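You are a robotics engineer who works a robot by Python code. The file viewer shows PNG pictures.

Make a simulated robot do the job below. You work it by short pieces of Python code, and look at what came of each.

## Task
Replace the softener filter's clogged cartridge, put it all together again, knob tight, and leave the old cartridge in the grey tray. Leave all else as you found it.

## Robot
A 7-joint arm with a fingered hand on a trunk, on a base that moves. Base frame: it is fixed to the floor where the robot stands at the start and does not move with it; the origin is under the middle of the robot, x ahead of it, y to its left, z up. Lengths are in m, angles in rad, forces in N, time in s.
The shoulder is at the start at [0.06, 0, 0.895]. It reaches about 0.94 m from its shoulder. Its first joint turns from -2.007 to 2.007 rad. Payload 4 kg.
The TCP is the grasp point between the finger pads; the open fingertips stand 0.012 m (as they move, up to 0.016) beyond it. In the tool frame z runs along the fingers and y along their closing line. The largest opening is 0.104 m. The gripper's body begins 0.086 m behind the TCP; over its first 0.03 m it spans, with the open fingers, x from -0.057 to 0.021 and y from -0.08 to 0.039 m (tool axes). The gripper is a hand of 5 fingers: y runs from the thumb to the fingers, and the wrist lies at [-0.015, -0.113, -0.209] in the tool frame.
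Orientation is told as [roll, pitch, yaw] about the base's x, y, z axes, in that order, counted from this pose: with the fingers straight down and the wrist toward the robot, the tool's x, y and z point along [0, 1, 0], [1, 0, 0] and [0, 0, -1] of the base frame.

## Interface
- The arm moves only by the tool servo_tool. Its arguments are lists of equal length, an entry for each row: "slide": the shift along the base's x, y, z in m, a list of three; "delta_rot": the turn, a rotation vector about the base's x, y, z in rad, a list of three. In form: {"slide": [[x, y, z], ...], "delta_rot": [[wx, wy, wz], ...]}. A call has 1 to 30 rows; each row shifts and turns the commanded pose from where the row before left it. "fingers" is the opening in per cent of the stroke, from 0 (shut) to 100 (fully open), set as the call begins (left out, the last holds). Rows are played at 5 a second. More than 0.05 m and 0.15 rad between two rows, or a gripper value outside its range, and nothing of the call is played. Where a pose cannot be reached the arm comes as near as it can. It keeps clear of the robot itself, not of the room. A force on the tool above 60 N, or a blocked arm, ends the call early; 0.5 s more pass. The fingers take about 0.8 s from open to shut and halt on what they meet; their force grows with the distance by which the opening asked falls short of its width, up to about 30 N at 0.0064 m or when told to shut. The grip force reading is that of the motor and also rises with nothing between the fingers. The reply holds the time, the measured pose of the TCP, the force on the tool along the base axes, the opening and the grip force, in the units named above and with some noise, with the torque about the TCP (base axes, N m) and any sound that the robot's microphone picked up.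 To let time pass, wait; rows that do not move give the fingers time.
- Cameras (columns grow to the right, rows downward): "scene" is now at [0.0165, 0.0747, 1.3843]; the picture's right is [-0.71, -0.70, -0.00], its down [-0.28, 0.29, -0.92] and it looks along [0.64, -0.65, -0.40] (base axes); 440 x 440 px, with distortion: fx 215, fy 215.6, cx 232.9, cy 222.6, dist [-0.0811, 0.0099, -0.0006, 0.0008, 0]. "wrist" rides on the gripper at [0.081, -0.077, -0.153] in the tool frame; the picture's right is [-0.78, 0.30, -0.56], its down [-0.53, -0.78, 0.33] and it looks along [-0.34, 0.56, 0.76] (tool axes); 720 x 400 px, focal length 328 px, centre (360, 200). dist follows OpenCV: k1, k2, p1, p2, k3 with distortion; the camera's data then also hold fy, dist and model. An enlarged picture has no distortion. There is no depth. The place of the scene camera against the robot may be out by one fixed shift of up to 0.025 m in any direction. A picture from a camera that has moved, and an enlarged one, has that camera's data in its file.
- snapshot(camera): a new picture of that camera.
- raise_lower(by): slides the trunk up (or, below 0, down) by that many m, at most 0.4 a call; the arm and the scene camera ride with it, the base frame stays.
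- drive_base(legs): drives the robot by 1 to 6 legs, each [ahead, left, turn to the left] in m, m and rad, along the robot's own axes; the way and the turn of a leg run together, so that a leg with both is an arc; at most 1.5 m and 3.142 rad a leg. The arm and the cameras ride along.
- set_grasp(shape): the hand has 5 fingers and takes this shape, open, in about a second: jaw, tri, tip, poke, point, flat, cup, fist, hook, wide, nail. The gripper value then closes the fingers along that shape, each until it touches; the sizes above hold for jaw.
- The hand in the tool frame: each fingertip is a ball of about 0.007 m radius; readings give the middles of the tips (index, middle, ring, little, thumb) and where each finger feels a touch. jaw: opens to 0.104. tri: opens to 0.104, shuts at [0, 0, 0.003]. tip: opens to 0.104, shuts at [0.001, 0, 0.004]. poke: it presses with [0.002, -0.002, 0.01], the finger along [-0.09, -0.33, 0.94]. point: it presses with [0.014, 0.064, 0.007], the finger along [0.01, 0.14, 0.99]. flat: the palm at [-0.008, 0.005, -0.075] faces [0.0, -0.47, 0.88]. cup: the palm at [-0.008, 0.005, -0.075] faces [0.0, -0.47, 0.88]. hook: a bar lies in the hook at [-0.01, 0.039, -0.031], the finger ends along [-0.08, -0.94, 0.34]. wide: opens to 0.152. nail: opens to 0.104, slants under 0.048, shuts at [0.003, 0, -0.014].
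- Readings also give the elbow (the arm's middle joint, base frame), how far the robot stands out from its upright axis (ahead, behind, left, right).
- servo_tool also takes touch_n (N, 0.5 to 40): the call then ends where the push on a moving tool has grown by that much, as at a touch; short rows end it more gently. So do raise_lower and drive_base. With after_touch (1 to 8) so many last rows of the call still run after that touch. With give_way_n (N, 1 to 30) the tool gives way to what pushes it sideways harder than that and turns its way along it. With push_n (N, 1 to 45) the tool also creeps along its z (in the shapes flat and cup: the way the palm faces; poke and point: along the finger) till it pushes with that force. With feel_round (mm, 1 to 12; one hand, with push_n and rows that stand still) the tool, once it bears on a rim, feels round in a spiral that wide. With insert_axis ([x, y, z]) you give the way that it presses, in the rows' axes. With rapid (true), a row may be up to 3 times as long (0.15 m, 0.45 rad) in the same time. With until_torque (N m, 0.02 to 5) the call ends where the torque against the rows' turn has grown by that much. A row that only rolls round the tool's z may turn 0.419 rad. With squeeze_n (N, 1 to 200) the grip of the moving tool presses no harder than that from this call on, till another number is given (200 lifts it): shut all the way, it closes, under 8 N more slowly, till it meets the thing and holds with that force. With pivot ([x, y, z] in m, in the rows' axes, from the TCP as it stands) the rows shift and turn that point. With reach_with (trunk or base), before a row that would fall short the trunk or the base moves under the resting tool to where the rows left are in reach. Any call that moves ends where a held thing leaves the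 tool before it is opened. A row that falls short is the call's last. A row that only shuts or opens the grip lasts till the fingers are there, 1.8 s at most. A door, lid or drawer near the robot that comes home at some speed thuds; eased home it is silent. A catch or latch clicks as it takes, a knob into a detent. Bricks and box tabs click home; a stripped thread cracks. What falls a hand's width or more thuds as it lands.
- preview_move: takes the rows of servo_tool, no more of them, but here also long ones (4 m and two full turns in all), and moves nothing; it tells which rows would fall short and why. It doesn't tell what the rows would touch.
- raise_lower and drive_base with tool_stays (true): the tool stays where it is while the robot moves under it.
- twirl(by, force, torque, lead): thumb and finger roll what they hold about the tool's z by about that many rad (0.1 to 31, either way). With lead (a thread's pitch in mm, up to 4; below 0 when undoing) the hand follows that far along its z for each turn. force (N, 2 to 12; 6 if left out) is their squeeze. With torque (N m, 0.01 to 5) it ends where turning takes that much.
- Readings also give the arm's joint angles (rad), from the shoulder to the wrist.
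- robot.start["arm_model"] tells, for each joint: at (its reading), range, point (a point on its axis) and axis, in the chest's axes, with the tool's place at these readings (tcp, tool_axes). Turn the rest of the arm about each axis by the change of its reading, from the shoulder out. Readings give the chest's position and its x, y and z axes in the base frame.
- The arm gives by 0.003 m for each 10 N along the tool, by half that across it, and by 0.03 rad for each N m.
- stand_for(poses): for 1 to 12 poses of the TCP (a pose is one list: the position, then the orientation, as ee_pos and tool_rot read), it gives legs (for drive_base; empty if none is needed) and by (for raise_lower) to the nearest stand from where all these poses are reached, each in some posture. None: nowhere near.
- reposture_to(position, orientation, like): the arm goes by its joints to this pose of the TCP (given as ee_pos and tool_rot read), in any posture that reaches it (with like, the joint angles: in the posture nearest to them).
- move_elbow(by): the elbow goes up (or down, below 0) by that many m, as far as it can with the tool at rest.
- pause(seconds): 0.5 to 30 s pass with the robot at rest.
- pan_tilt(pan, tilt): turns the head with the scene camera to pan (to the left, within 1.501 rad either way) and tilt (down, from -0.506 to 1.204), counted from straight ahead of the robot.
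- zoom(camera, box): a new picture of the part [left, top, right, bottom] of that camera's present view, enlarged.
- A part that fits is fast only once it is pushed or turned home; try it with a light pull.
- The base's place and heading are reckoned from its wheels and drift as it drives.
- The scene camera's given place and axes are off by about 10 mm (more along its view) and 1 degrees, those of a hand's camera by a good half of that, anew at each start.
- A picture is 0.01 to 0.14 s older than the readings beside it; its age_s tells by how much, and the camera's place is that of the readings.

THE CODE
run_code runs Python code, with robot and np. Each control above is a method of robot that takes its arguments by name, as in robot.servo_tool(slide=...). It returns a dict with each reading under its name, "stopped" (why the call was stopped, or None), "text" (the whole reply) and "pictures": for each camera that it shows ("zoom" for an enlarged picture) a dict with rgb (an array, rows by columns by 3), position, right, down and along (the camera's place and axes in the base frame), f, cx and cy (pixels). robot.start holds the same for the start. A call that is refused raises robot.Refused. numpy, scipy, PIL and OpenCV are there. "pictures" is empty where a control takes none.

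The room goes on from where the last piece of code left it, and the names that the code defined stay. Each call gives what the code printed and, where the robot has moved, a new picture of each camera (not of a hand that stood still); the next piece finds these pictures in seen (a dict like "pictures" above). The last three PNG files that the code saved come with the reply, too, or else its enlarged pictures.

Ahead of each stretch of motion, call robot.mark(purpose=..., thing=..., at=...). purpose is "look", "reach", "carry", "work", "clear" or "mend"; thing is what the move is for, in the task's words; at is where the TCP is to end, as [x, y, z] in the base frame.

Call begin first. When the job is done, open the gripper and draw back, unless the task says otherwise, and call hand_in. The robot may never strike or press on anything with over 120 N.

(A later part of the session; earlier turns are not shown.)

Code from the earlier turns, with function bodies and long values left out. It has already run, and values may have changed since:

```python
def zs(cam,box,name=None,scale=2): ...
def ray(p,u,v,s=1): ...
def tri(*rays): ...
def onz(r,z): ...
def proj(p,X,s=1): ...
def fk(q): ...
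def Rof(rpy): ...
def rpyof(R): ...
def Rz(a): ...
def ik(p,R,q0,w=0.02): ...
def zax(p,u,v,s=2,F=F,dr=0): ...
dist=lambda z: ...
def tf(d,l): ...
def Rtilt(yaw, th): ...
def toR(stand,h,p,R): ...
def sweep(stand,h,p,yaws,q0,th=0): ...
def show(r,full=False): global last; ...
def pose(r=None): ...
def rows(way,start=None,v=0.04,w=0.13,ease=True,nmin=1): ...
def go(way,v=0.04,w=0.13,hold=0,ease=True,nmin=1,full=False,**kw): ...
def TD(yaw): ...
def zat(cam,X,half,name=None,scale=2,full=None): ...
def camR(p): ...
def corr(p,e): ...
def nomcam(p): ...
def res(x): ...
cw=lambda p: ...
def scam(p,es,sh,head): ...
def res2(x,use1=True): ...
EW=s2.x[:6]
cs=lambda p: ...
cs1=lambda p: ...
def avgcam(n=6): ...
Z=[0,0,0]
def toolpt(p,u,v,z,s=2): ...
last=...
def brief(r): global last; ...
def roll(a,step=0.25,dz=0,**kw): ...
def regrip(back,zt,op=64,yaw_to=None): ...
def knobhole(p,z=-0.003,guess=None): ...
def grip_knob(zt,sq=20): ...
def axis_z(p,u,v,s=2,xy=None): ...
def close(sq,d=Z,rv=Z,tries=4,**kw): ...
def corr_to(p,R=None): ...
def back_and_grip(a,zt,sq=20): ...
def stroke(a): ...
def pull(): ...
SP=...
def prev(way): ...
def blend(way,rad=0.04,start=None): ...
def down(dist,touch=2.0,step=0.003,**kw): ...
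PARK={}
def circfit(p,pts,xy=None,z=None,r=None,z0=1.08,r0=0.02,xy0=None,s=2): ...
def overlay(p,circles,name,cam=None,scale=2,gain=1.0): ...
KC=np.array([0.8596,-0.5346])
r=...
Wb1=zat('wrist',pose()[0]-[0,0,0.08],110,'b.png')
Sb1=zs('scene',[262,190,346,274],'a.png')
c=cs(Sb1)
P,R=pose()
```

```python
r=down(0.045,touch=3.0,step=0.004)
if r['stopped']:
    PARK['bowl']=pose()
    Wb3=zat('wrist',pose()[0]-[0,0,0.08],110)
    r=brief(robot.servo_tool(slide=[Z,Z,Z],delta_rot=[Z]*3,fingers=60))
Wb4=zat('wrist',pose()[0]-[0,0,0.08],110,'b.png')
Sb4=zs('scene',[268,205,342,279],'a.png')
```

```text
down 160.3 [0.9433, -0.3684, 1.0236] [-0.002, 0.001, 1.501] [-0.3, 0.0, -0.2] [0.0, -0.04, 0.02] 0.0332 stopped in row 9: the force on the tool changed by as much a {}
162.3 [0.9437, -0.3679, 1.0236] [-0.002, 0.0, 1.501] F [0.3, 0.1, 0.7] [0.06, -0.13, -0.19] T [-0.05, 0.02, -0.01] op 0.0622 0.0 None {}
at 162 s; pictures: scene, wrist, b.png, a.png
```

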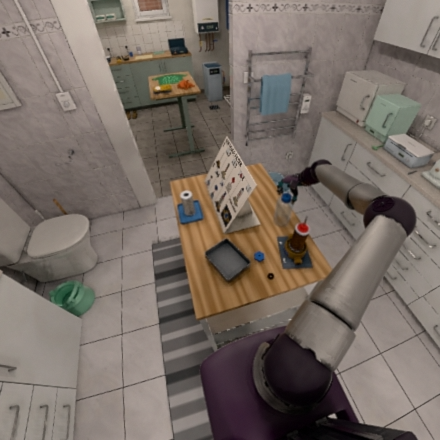

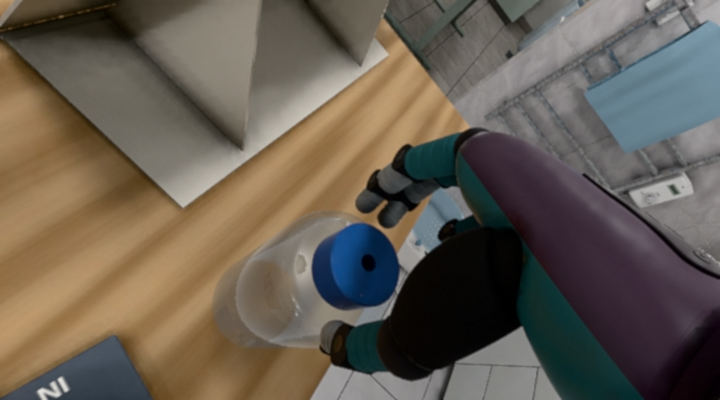

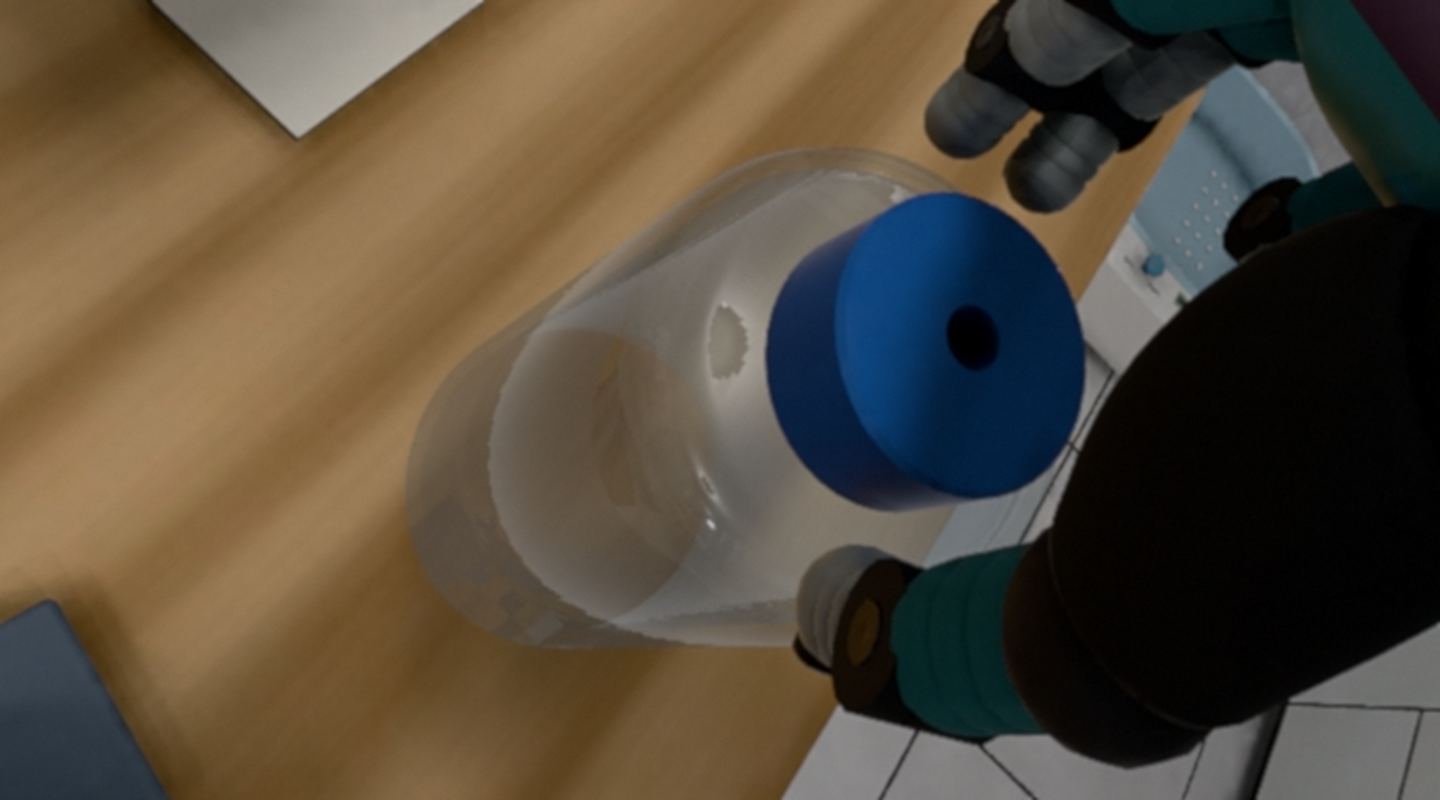

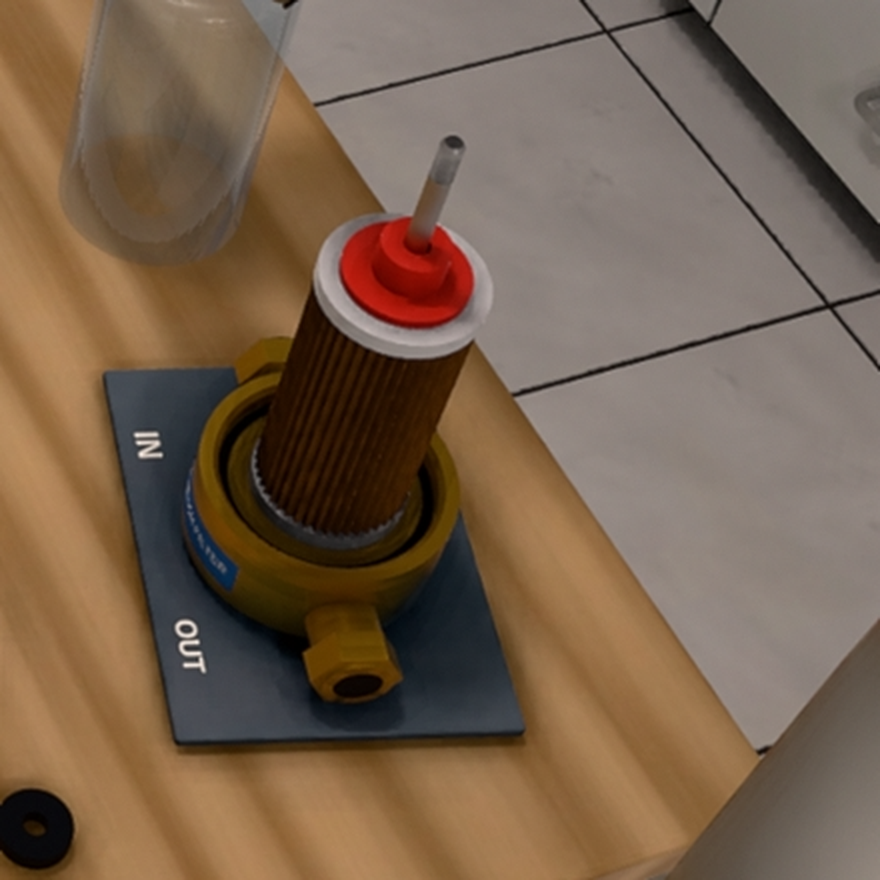

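```python
robot.mark(purpose='reach',thing='red cap',at=[*KC,1.046])
P,R=pose()
go(blend([([P[0],P[1],1.15],None),([*KC,1.145],TD(1.95)),([*KC,1.085],TD(2.0))],rad=[0.05,0.02]),fingers=46,hold=1)
Wc0=zat('wrist',[*KC,1.055],60,'b.png')
Sc0=zs('scene',[268,195,342,269],'a.png')
```

```text
{'clock': 165.0, 'ee_pos': [0.8599, -0.5369, 1.0869], 'tool_rot': [0.002, -0.003, 2.006], 'wrist_force': [-0.1, -0.6, 0.6], 'torque': [0.0, 0.04, 0.02], 'opening': 0.0479, 'grip_force': 0.1} STOP: None
    joints allow a turn about the tool's z of : [4.712, -2.094]
at 165 s; pictures: scene, wrist, b.png, a.png
```

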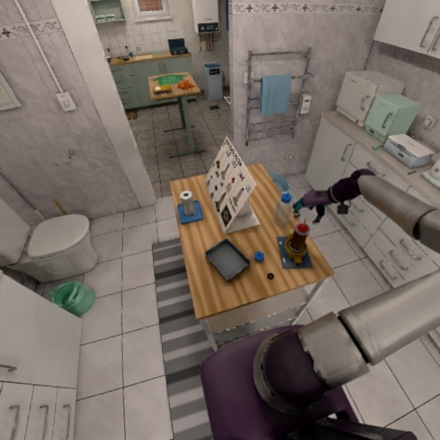

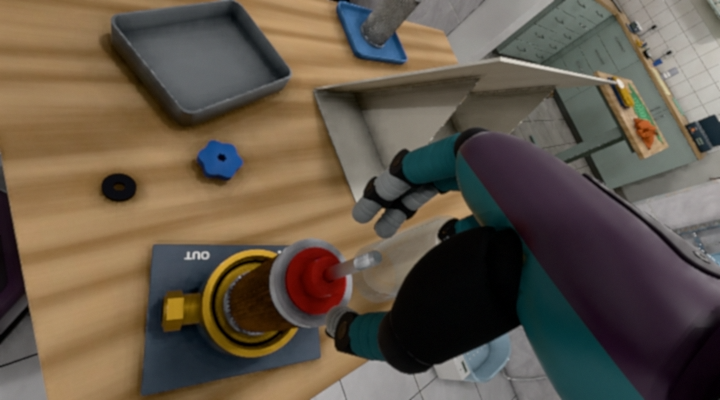

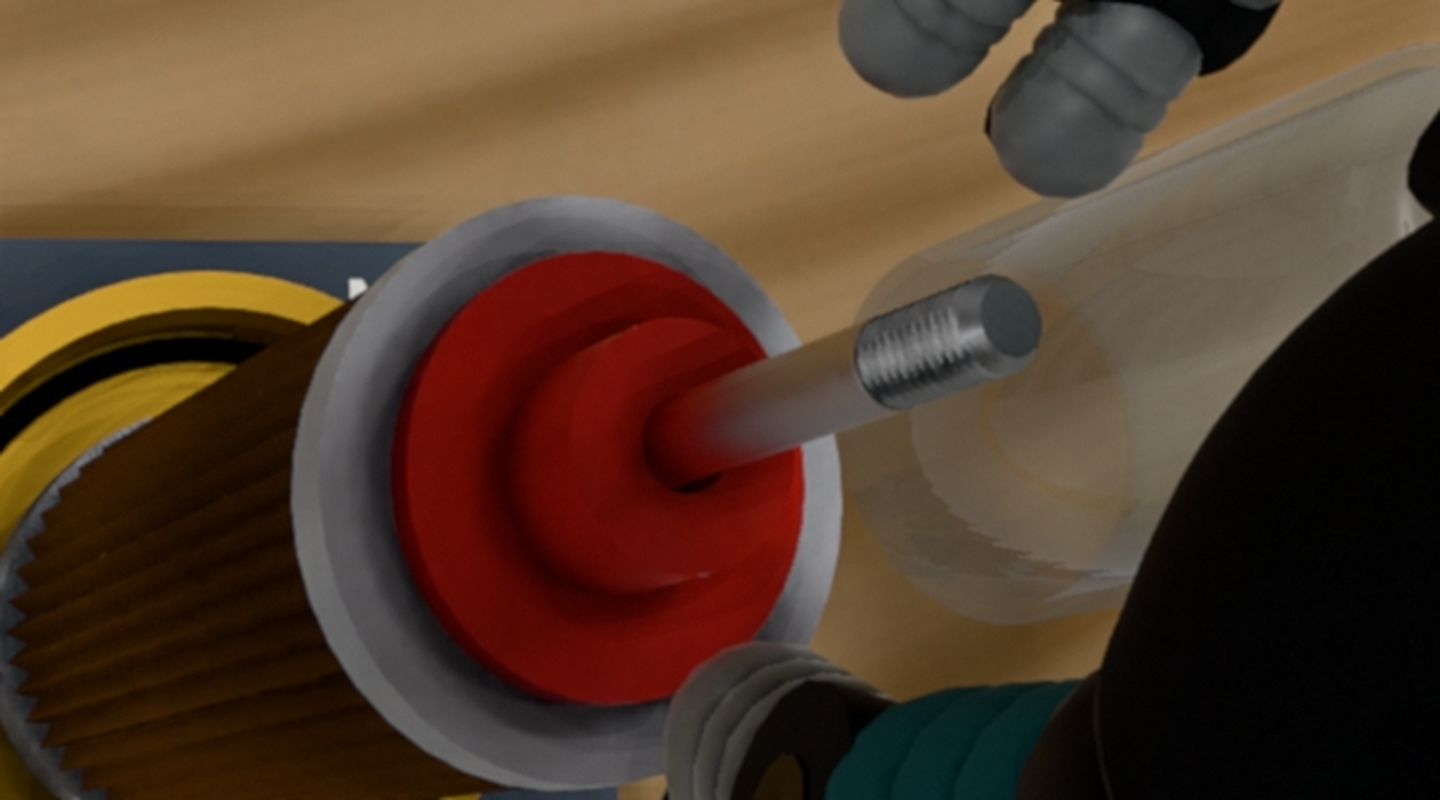

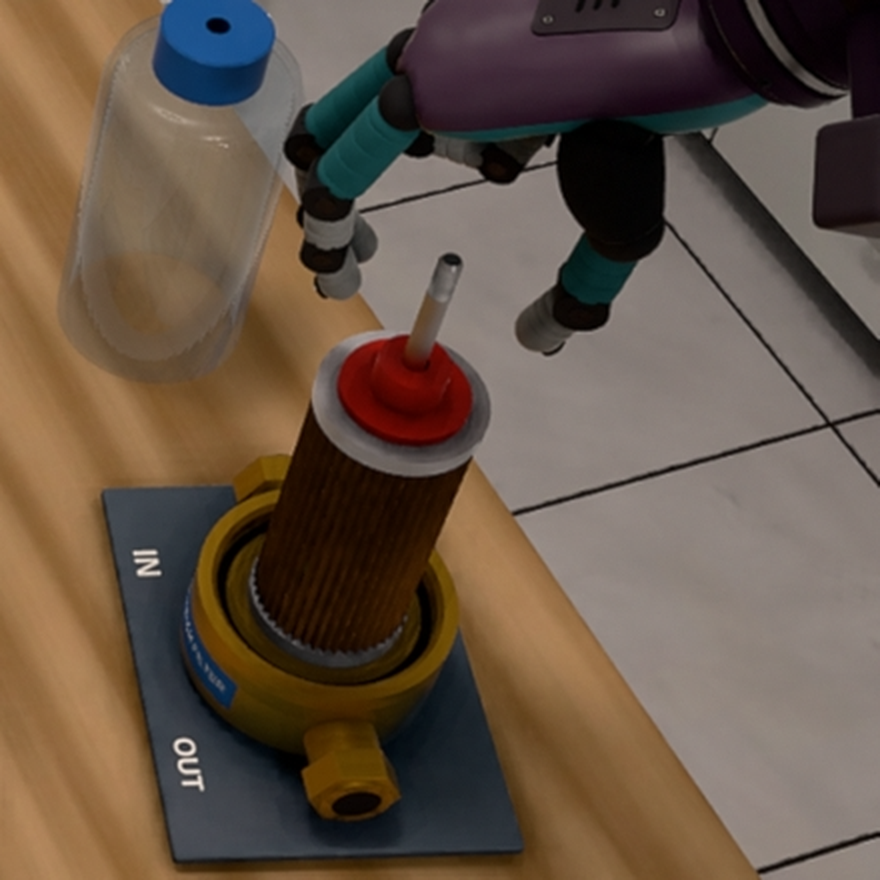

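```python
ZR=1.099
c=cw(Wc0);rod=onz(ray(c,1010,317,2),ZR);print('rod',rod,'tcp',last['ee_pos'])
print('neck top',circfit(c,[(570,430),(585,365),(640,324),(680,317),(740,338),(610,530),(700,576)],xy=rod[:2],z0=1.045,r0=0.012))
print('neck bot',circfit(c,[(513,470),(530,400),(545,555),(620,593)],xy=rod[:2],z0=1.035,r0=0.012))
print('flange top',circfit(c,[(407,470),(450,325),(590,252),(700,290),(804,490),(770,615),(640,703),(470,645)],xy=rod[:2],z0=1.035,r0=0.022))
print('cart top',circfit(c,[(318,480),(400,270),(570,196),(720,255),(843,490),(810,640),(370,650),(480,755)],xy=rod[:2],z0=1.03,r0=0.029))
print('cart top free',circfit(c,[(318,480),(400,270),(570,196),(720,255),(843,490),(810,640),(370,650),(480,755)],z=1.029,r0=0.029))
```

```text
rod [ 0.8601 -0.5339  1.099 ] tcp [0.8599, -0.5369, 1.0869]
neck top (array([ 0.8601, -0.5339]), np.float64(1.0457), np.float64(0.0121), np.float64(0.00119))
neck bot (array([ 0.8601, -0.5339]), np.float64(1.036), np.float64(0.0134), np.float64(0.00105))
flange top (array([ 0.8601, -0.5339]), np.float64(1.031), np.float64(0.0227), np.float64(0.00107))
cart top (array([ 0.8601, -0.5339]), np.float64(1.0275), np.float64(0.0297), np.float64(0.00112))
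cart top free (array([ 0.8608, -0.5351]), 1.029, np.float64(0.0295), np.float64(0.00051))
at 165 s; pictures: none, as the robot has not moved
```

```python
KC=np.array([0.8598,-0.5345])
P,R=pose()
go([([KC[0],KC[1],1.056],TD(2.0))],v=0.015,fingers=38)
P,R=pose();d=np.array([*KC,1.0455])-P;d[:2]*=0.5
r=brief(robot.servo_tool(slide=[(d/3).tolist()]*3,delta_rot=[Z]*3,touch_n=2.5))
close(10)
Wc1=zat('wrist',[*KC,1.055],60,'b.png')
Sc1=zs('scene',[268,195,342,269],'a.png')
```

```text
{'clock': 166.4, 'ee_pos': [0.8614, -0.5339, 1.0557], 'tool_rot': [-0.001, 0.003, 1.994], 'wrist_force': [-0.8, 0.1, -0.6], 'torque': [0.0, 0.01, 0.02], 'opening': 0.0396, 'grip_force': 0.0} STOP: None
    joints allow a turn about the tool's z of : [4.712, -2.094]
167.5 [0.8608, -0.5345, 1.0453] [-0.003, 0.003, 1.994] F [0.4, -0.2, 0.4] None T [0.0, 0.0, 0.0] op 0.0396 0.1 None {}
169.6 [0.8602, -0.5337, 1.0447] [-0.003, 0.002, 1.994] F [0.9, 1.4, 2.4] [-0.2, 0.95, 1.54] T [0.05, 0.04, -0.02] op 0.0244 9.7 None {}
   touch [[0.0045, 0.019, 0.0117], [-0.0051, 0.0177, 0.0123], None, None, [0.0007, -0.0239, 0.0117]] tips [[0.0089, 0.0175, 0.0042], [-0.0091, 0.0201, 0.0041], [0.0001, -0.0202, 0.0026]]
at 170 s; pictures: scene, wrist, b.png, a.png
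```

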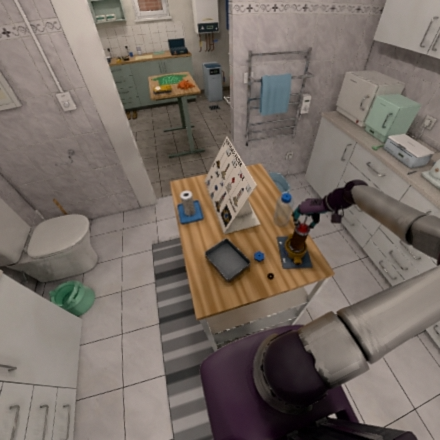

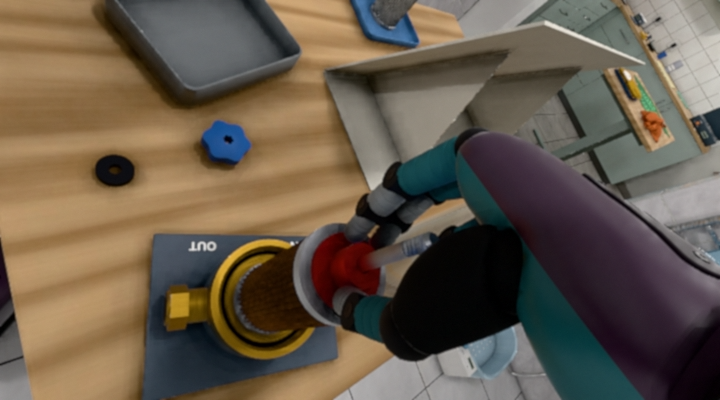

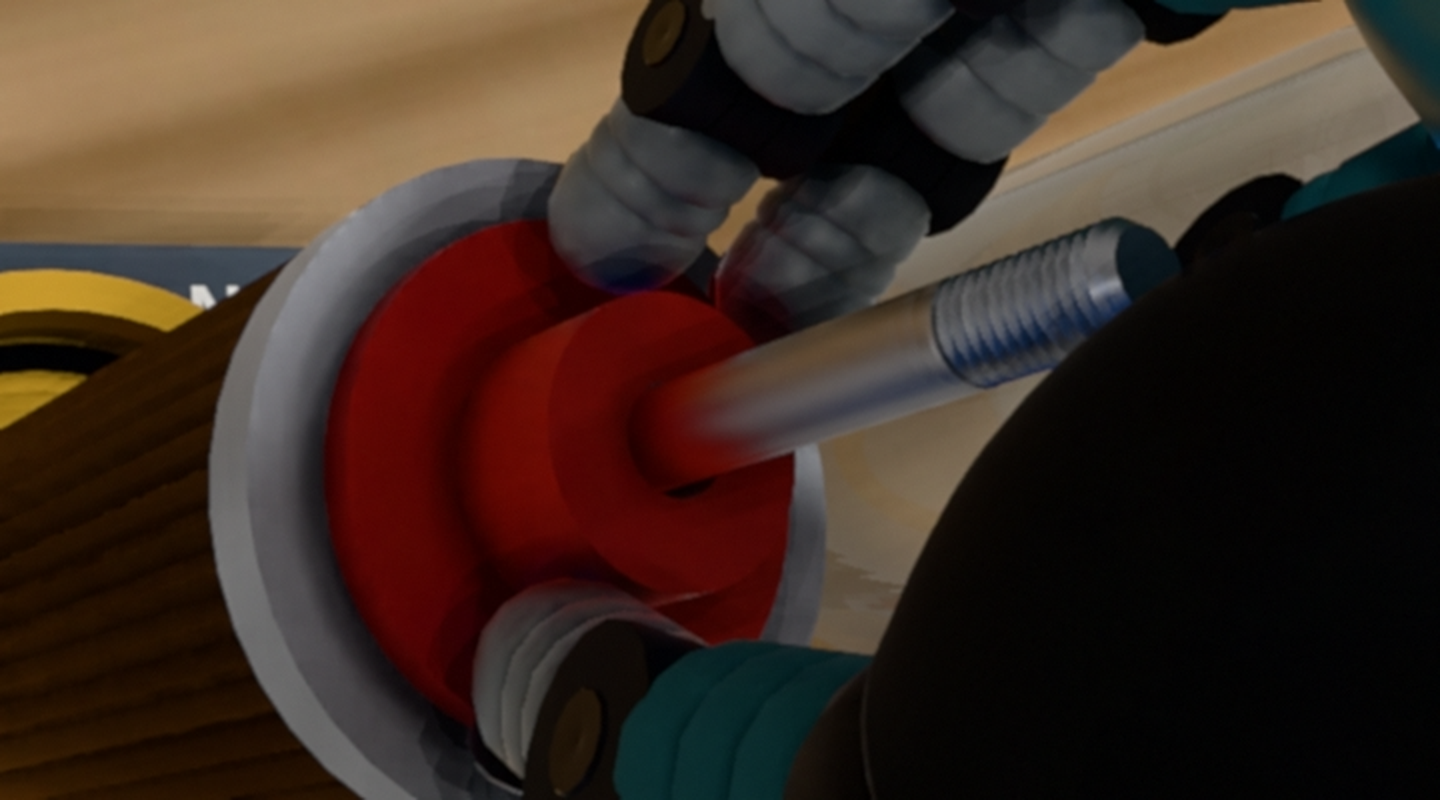

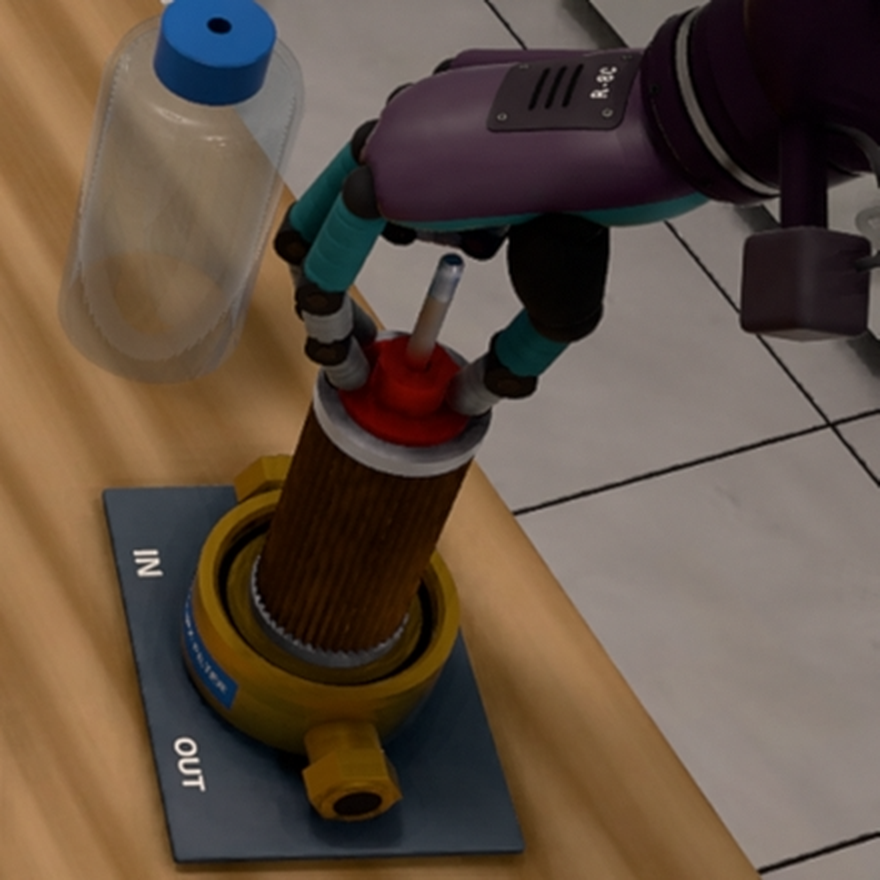

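```python
r=brief(robot.servo_tool(slide=[[0,0,0.001],[0,0,0.0012],Z,Z],delta_rot=[Z]*4))
print(r.get('touch'),r['fingertips'])
Wc1=zat('wrist',[*KC,1.055],60,'b.png')
```

```text
170.5 [0.8612, -0.5353, 1.0469] [-0.003, 0.003, 1.994] F [1.3, 1.3, -0.6] [0.37, 2.0, -0.9] T [0.04, -0.02, 0.02] op 0.0244 10.3 None {}
[[0.0047, 0.02, 0.0122], [-0.0047, 0.0179, 0.0117], None, None, [0.0012, -0.0239, 0.0122]] [[0.0089, 0.0175, 0.0042], [-0.0091, 0.0201, 0.0041], [-0.0248, -0.0039, -0.0665], [-0.0369, -0.0054, -0.0697], [0.0001, -0.0202, 0.0026]]
at 171 s; pictures: scene, wrist, b.png
```

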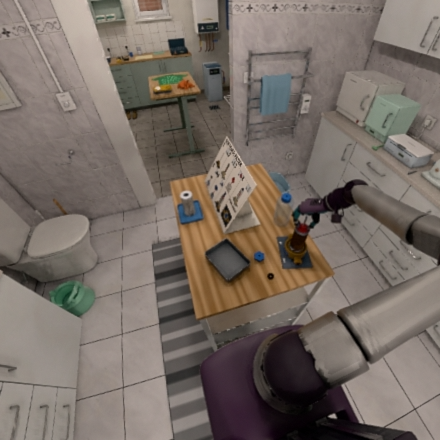

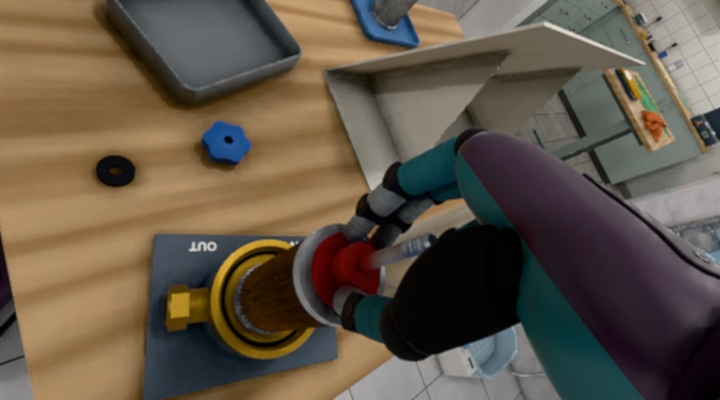

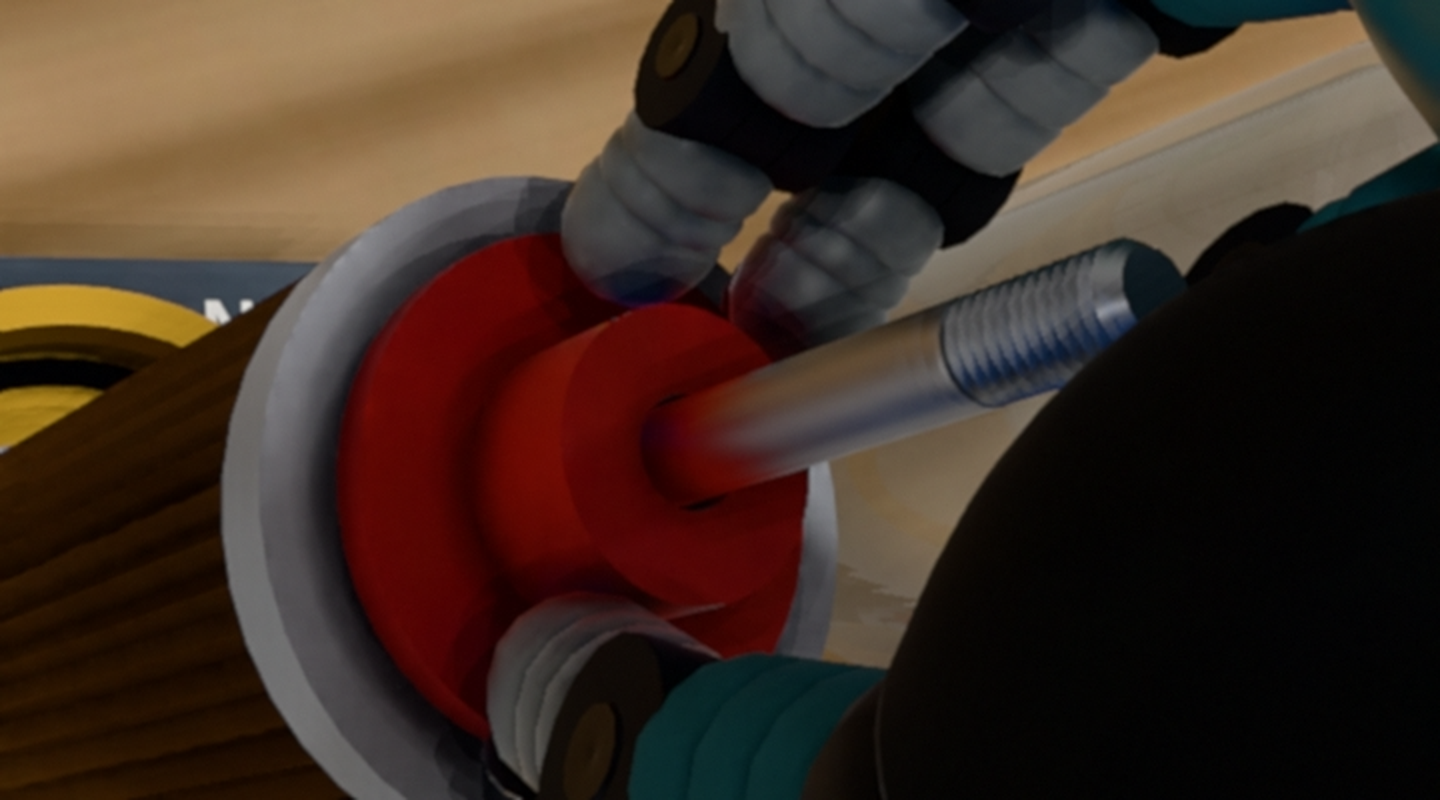

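```python
o,d=ray(corr(nomcam(Wc1),EW),690,450,2);t=(-o[:2]@d[:2])/(d[:2]@d[:2]);print('neck top in tool',o+t*d)
r=brief(robot.servo_tool(slide=[[0,0,0],[0,0.0004,0.0014]],delta_rot=[Z]*2,fingers=30))
close(10)
Wc1=zat('wrist',[*KC,1.055],60,'b.png')
```

```text
neck top in tool [-0.0006 -0.0006 -0.0003]
172.0 [0.8606, -0.5335, 1.0482] [-0.001, 0.003, 1.994] F [-0.8, 0.9, 0.1] None T [0.04, -0.02, -0.02] op 0.0319 0.1 None {}
175.1 [0.8608, -0.5335, 1.0482] [-0.001, 0.003, 1.994] F [0.6, 0.5, -0.1] [0.41, 0.19, 0.12] T [0.05, -0.05, 0.0] op 0.0141 9.7 None {}
   touch [[0.0078, 0.0093, 0.0049], [-0.0059, 0.0064, 0.0038], None, None, [0.0001, -0.0122, 0.003]] tips [[0.0097, 0.0132, 0.0038], [-0.009, 0.0118, 0.0044], [0.0004, -0.0166, 0.0021]]
at 175 s; pictures: scene, wrist, b.png
```

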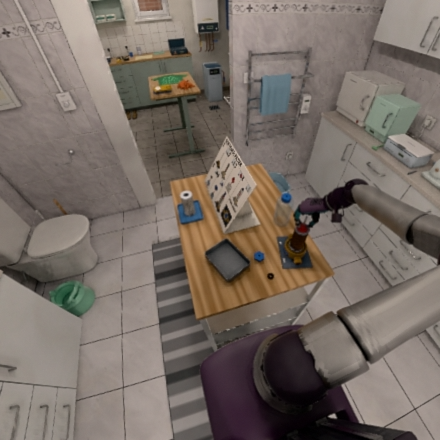

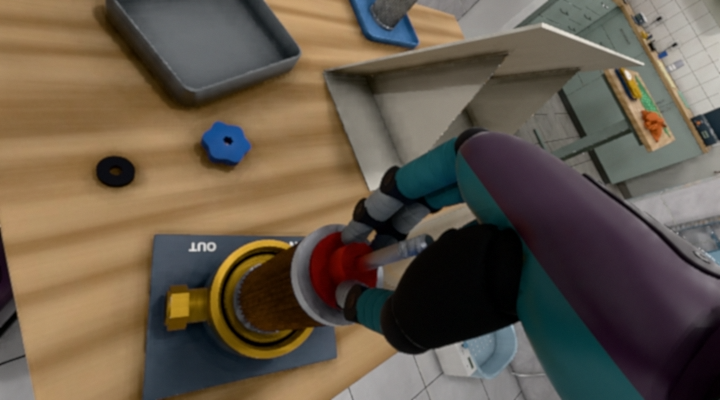

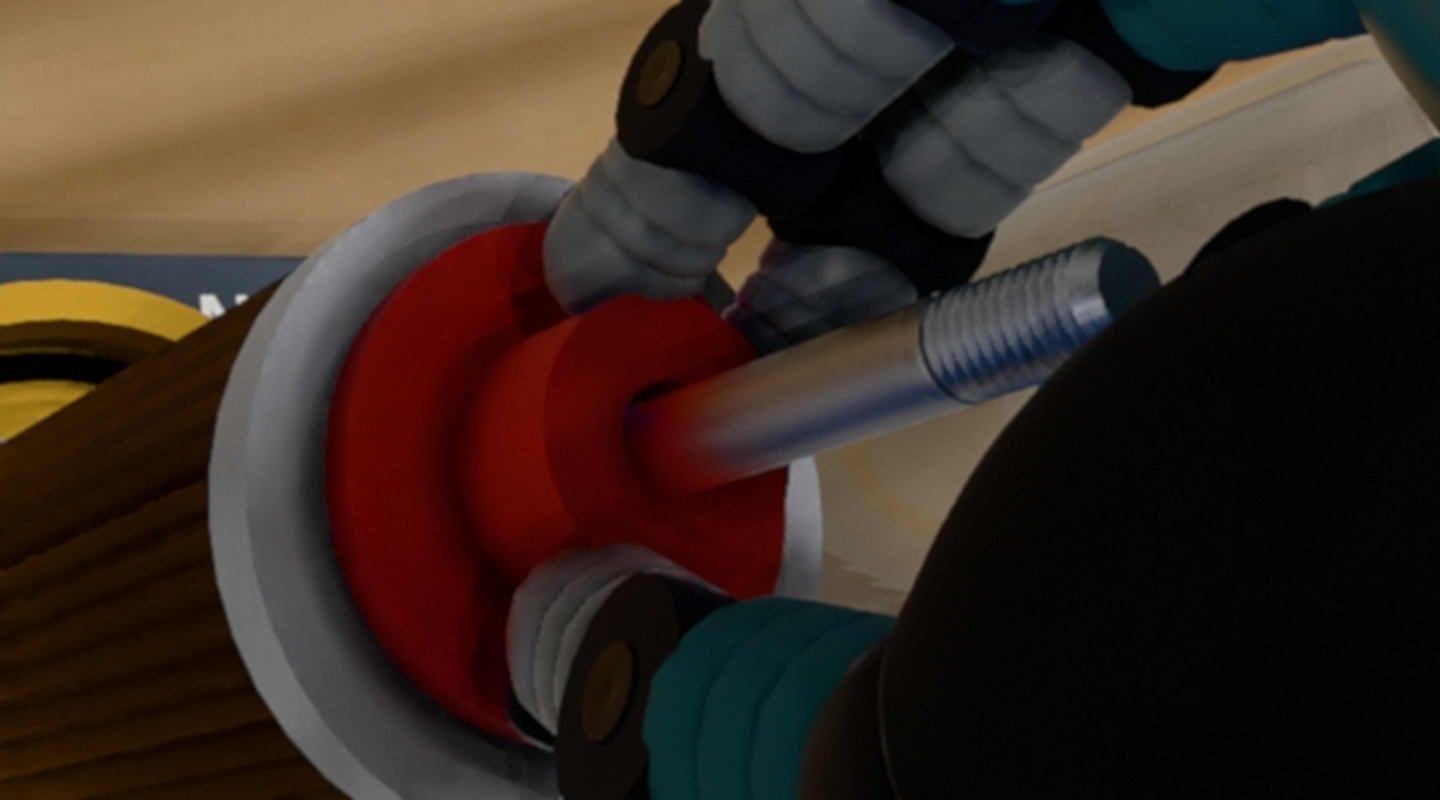

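```python
robot.mark(purpose='carry',thing='red cap: lift off and park it',at=[*SP['cap'],0.89])
CAP0=pose()
r=brief(robot.servo_tool(slide=[[0,0,0.004]]*2+[[0,0,0.01]]*9+[[0,0,0.005]],delta_rot=[Z]*12,give_way_n=1.5))
print(r.get('touch'))
Wc2_=zat('wrist',pose()[0]-[0,0,0.02],60,'b.png')
Sc2=zs('scene',[268,185,342,259],'a.png')
```

```text
178.1 [0.8602, -0.5334, 1.151] [-0.001, 0.003, 1.994] F [0.9, 0.6, -0.2] None T [-0.04, -0.01, 0.01] op 0.0136 9.7 None {}
[[0.0083, 0.0091, 0.005], [-0.006, 0.0074, 0.0041], None, None, [0.0007, -0.0128, 0.0033]]
at 178 s; pictures: scene, wrist, b.png, a.png
```

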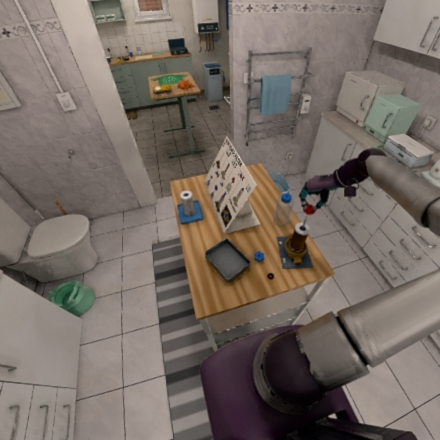

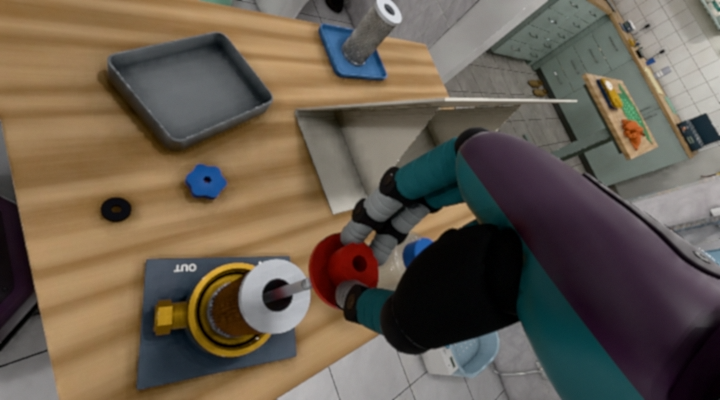

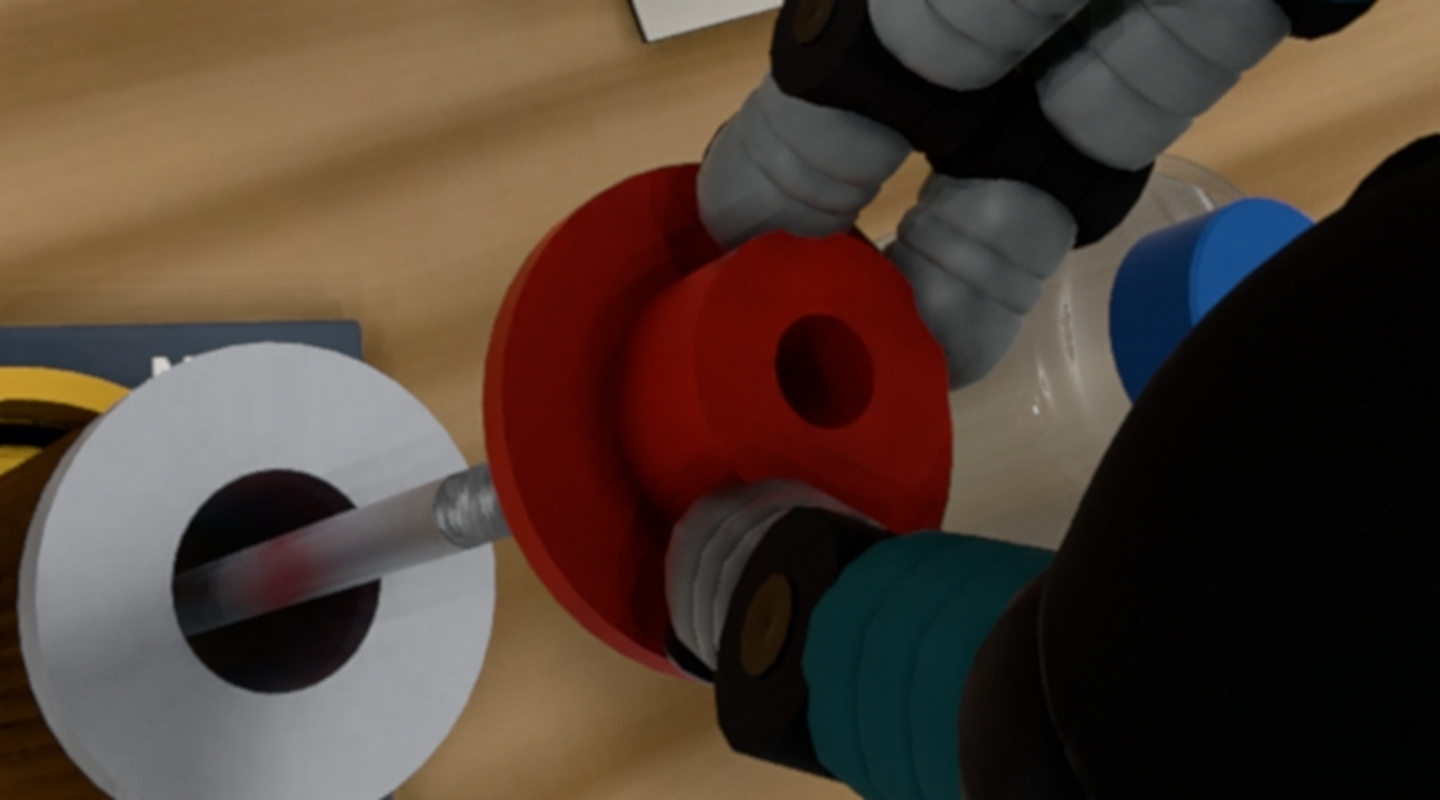

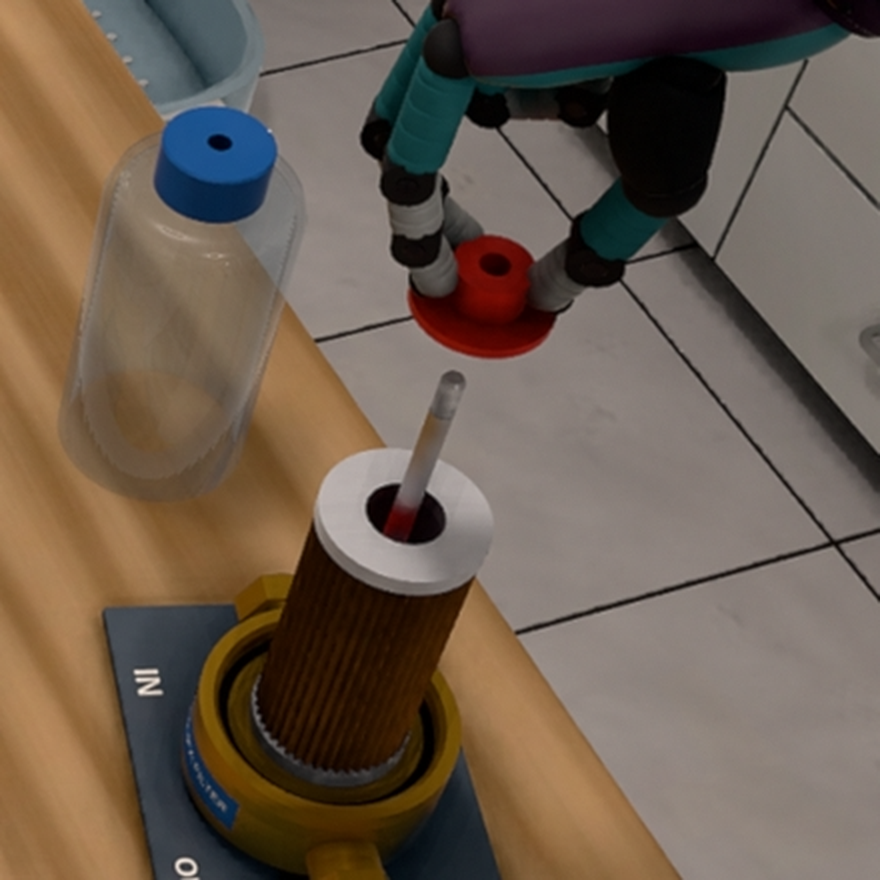

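```python
P,R=pose()
go(blend([([*SP['cap'],1.14],TD(1.45)),([*SP['cap'],0.905],TD(1.4))],rad=[0.09]),v=0.04)
r=down(0.03,touch=2.0,step=0.003)
print(r.get('touch'))
Wc3=zat('wrist',pose()[0]-[0,0,0.01],60,'a.png')
if r['stopped']:
    PARK['cap']=pose()
    r=brief(robot.servo_tool(slide=[Z,Z,Z],delta_rot=[Z]*3,fingers=40))
Wc4=zat('wrist',pose()[0]-[0,0,0.01],60,'b.png')
```

```text
{'clock': 181.4, 'ee_pos': [0.6103, -0.5381, 0.9064], 'tool_rot': [0.002, 0.0, 1.4], 'wrist_force': [0.9, -0.4, -0.6], 'torque': [0.0, -0.01, 0.0], 'opening': 0.0135, 'grip_force': 10.0} STOP: None
    touch : [[0.0087, 0.0088, 0.0039], [-0.0055, 0.0072, 0.0039], None, None, [0.0016, -0.0123, 0.0027]]
    joints allow a turn about the tool's z of : [6.283, -3.84]
down 183.7 [0.6098, -0.5388, 0.8848] [0.002, 0.0, 1.4] [0.1, -0.5, 0.5] [0.01, 0.03, -0.01] 0.0135 stopped in row 9: the force on the tool changed by as much a {}
[[0.0088, 0.0091, 0.0042], [-0.0051, 0.0073, 0.0052], None, None, [0.0018, -0.0114, 0.003]]
185.3 [0.6098, -0.5389, 0.8849] [0.002, -0.002, 1.4] F [0.8, 0.4, -0.2] [-0.07, -0.18, 0.06] T [-0.01, 0.01, 0.02] op 0.0417 0.1 None {}
at 185 s; pictures: scene, wrist, a.png, b.png
```

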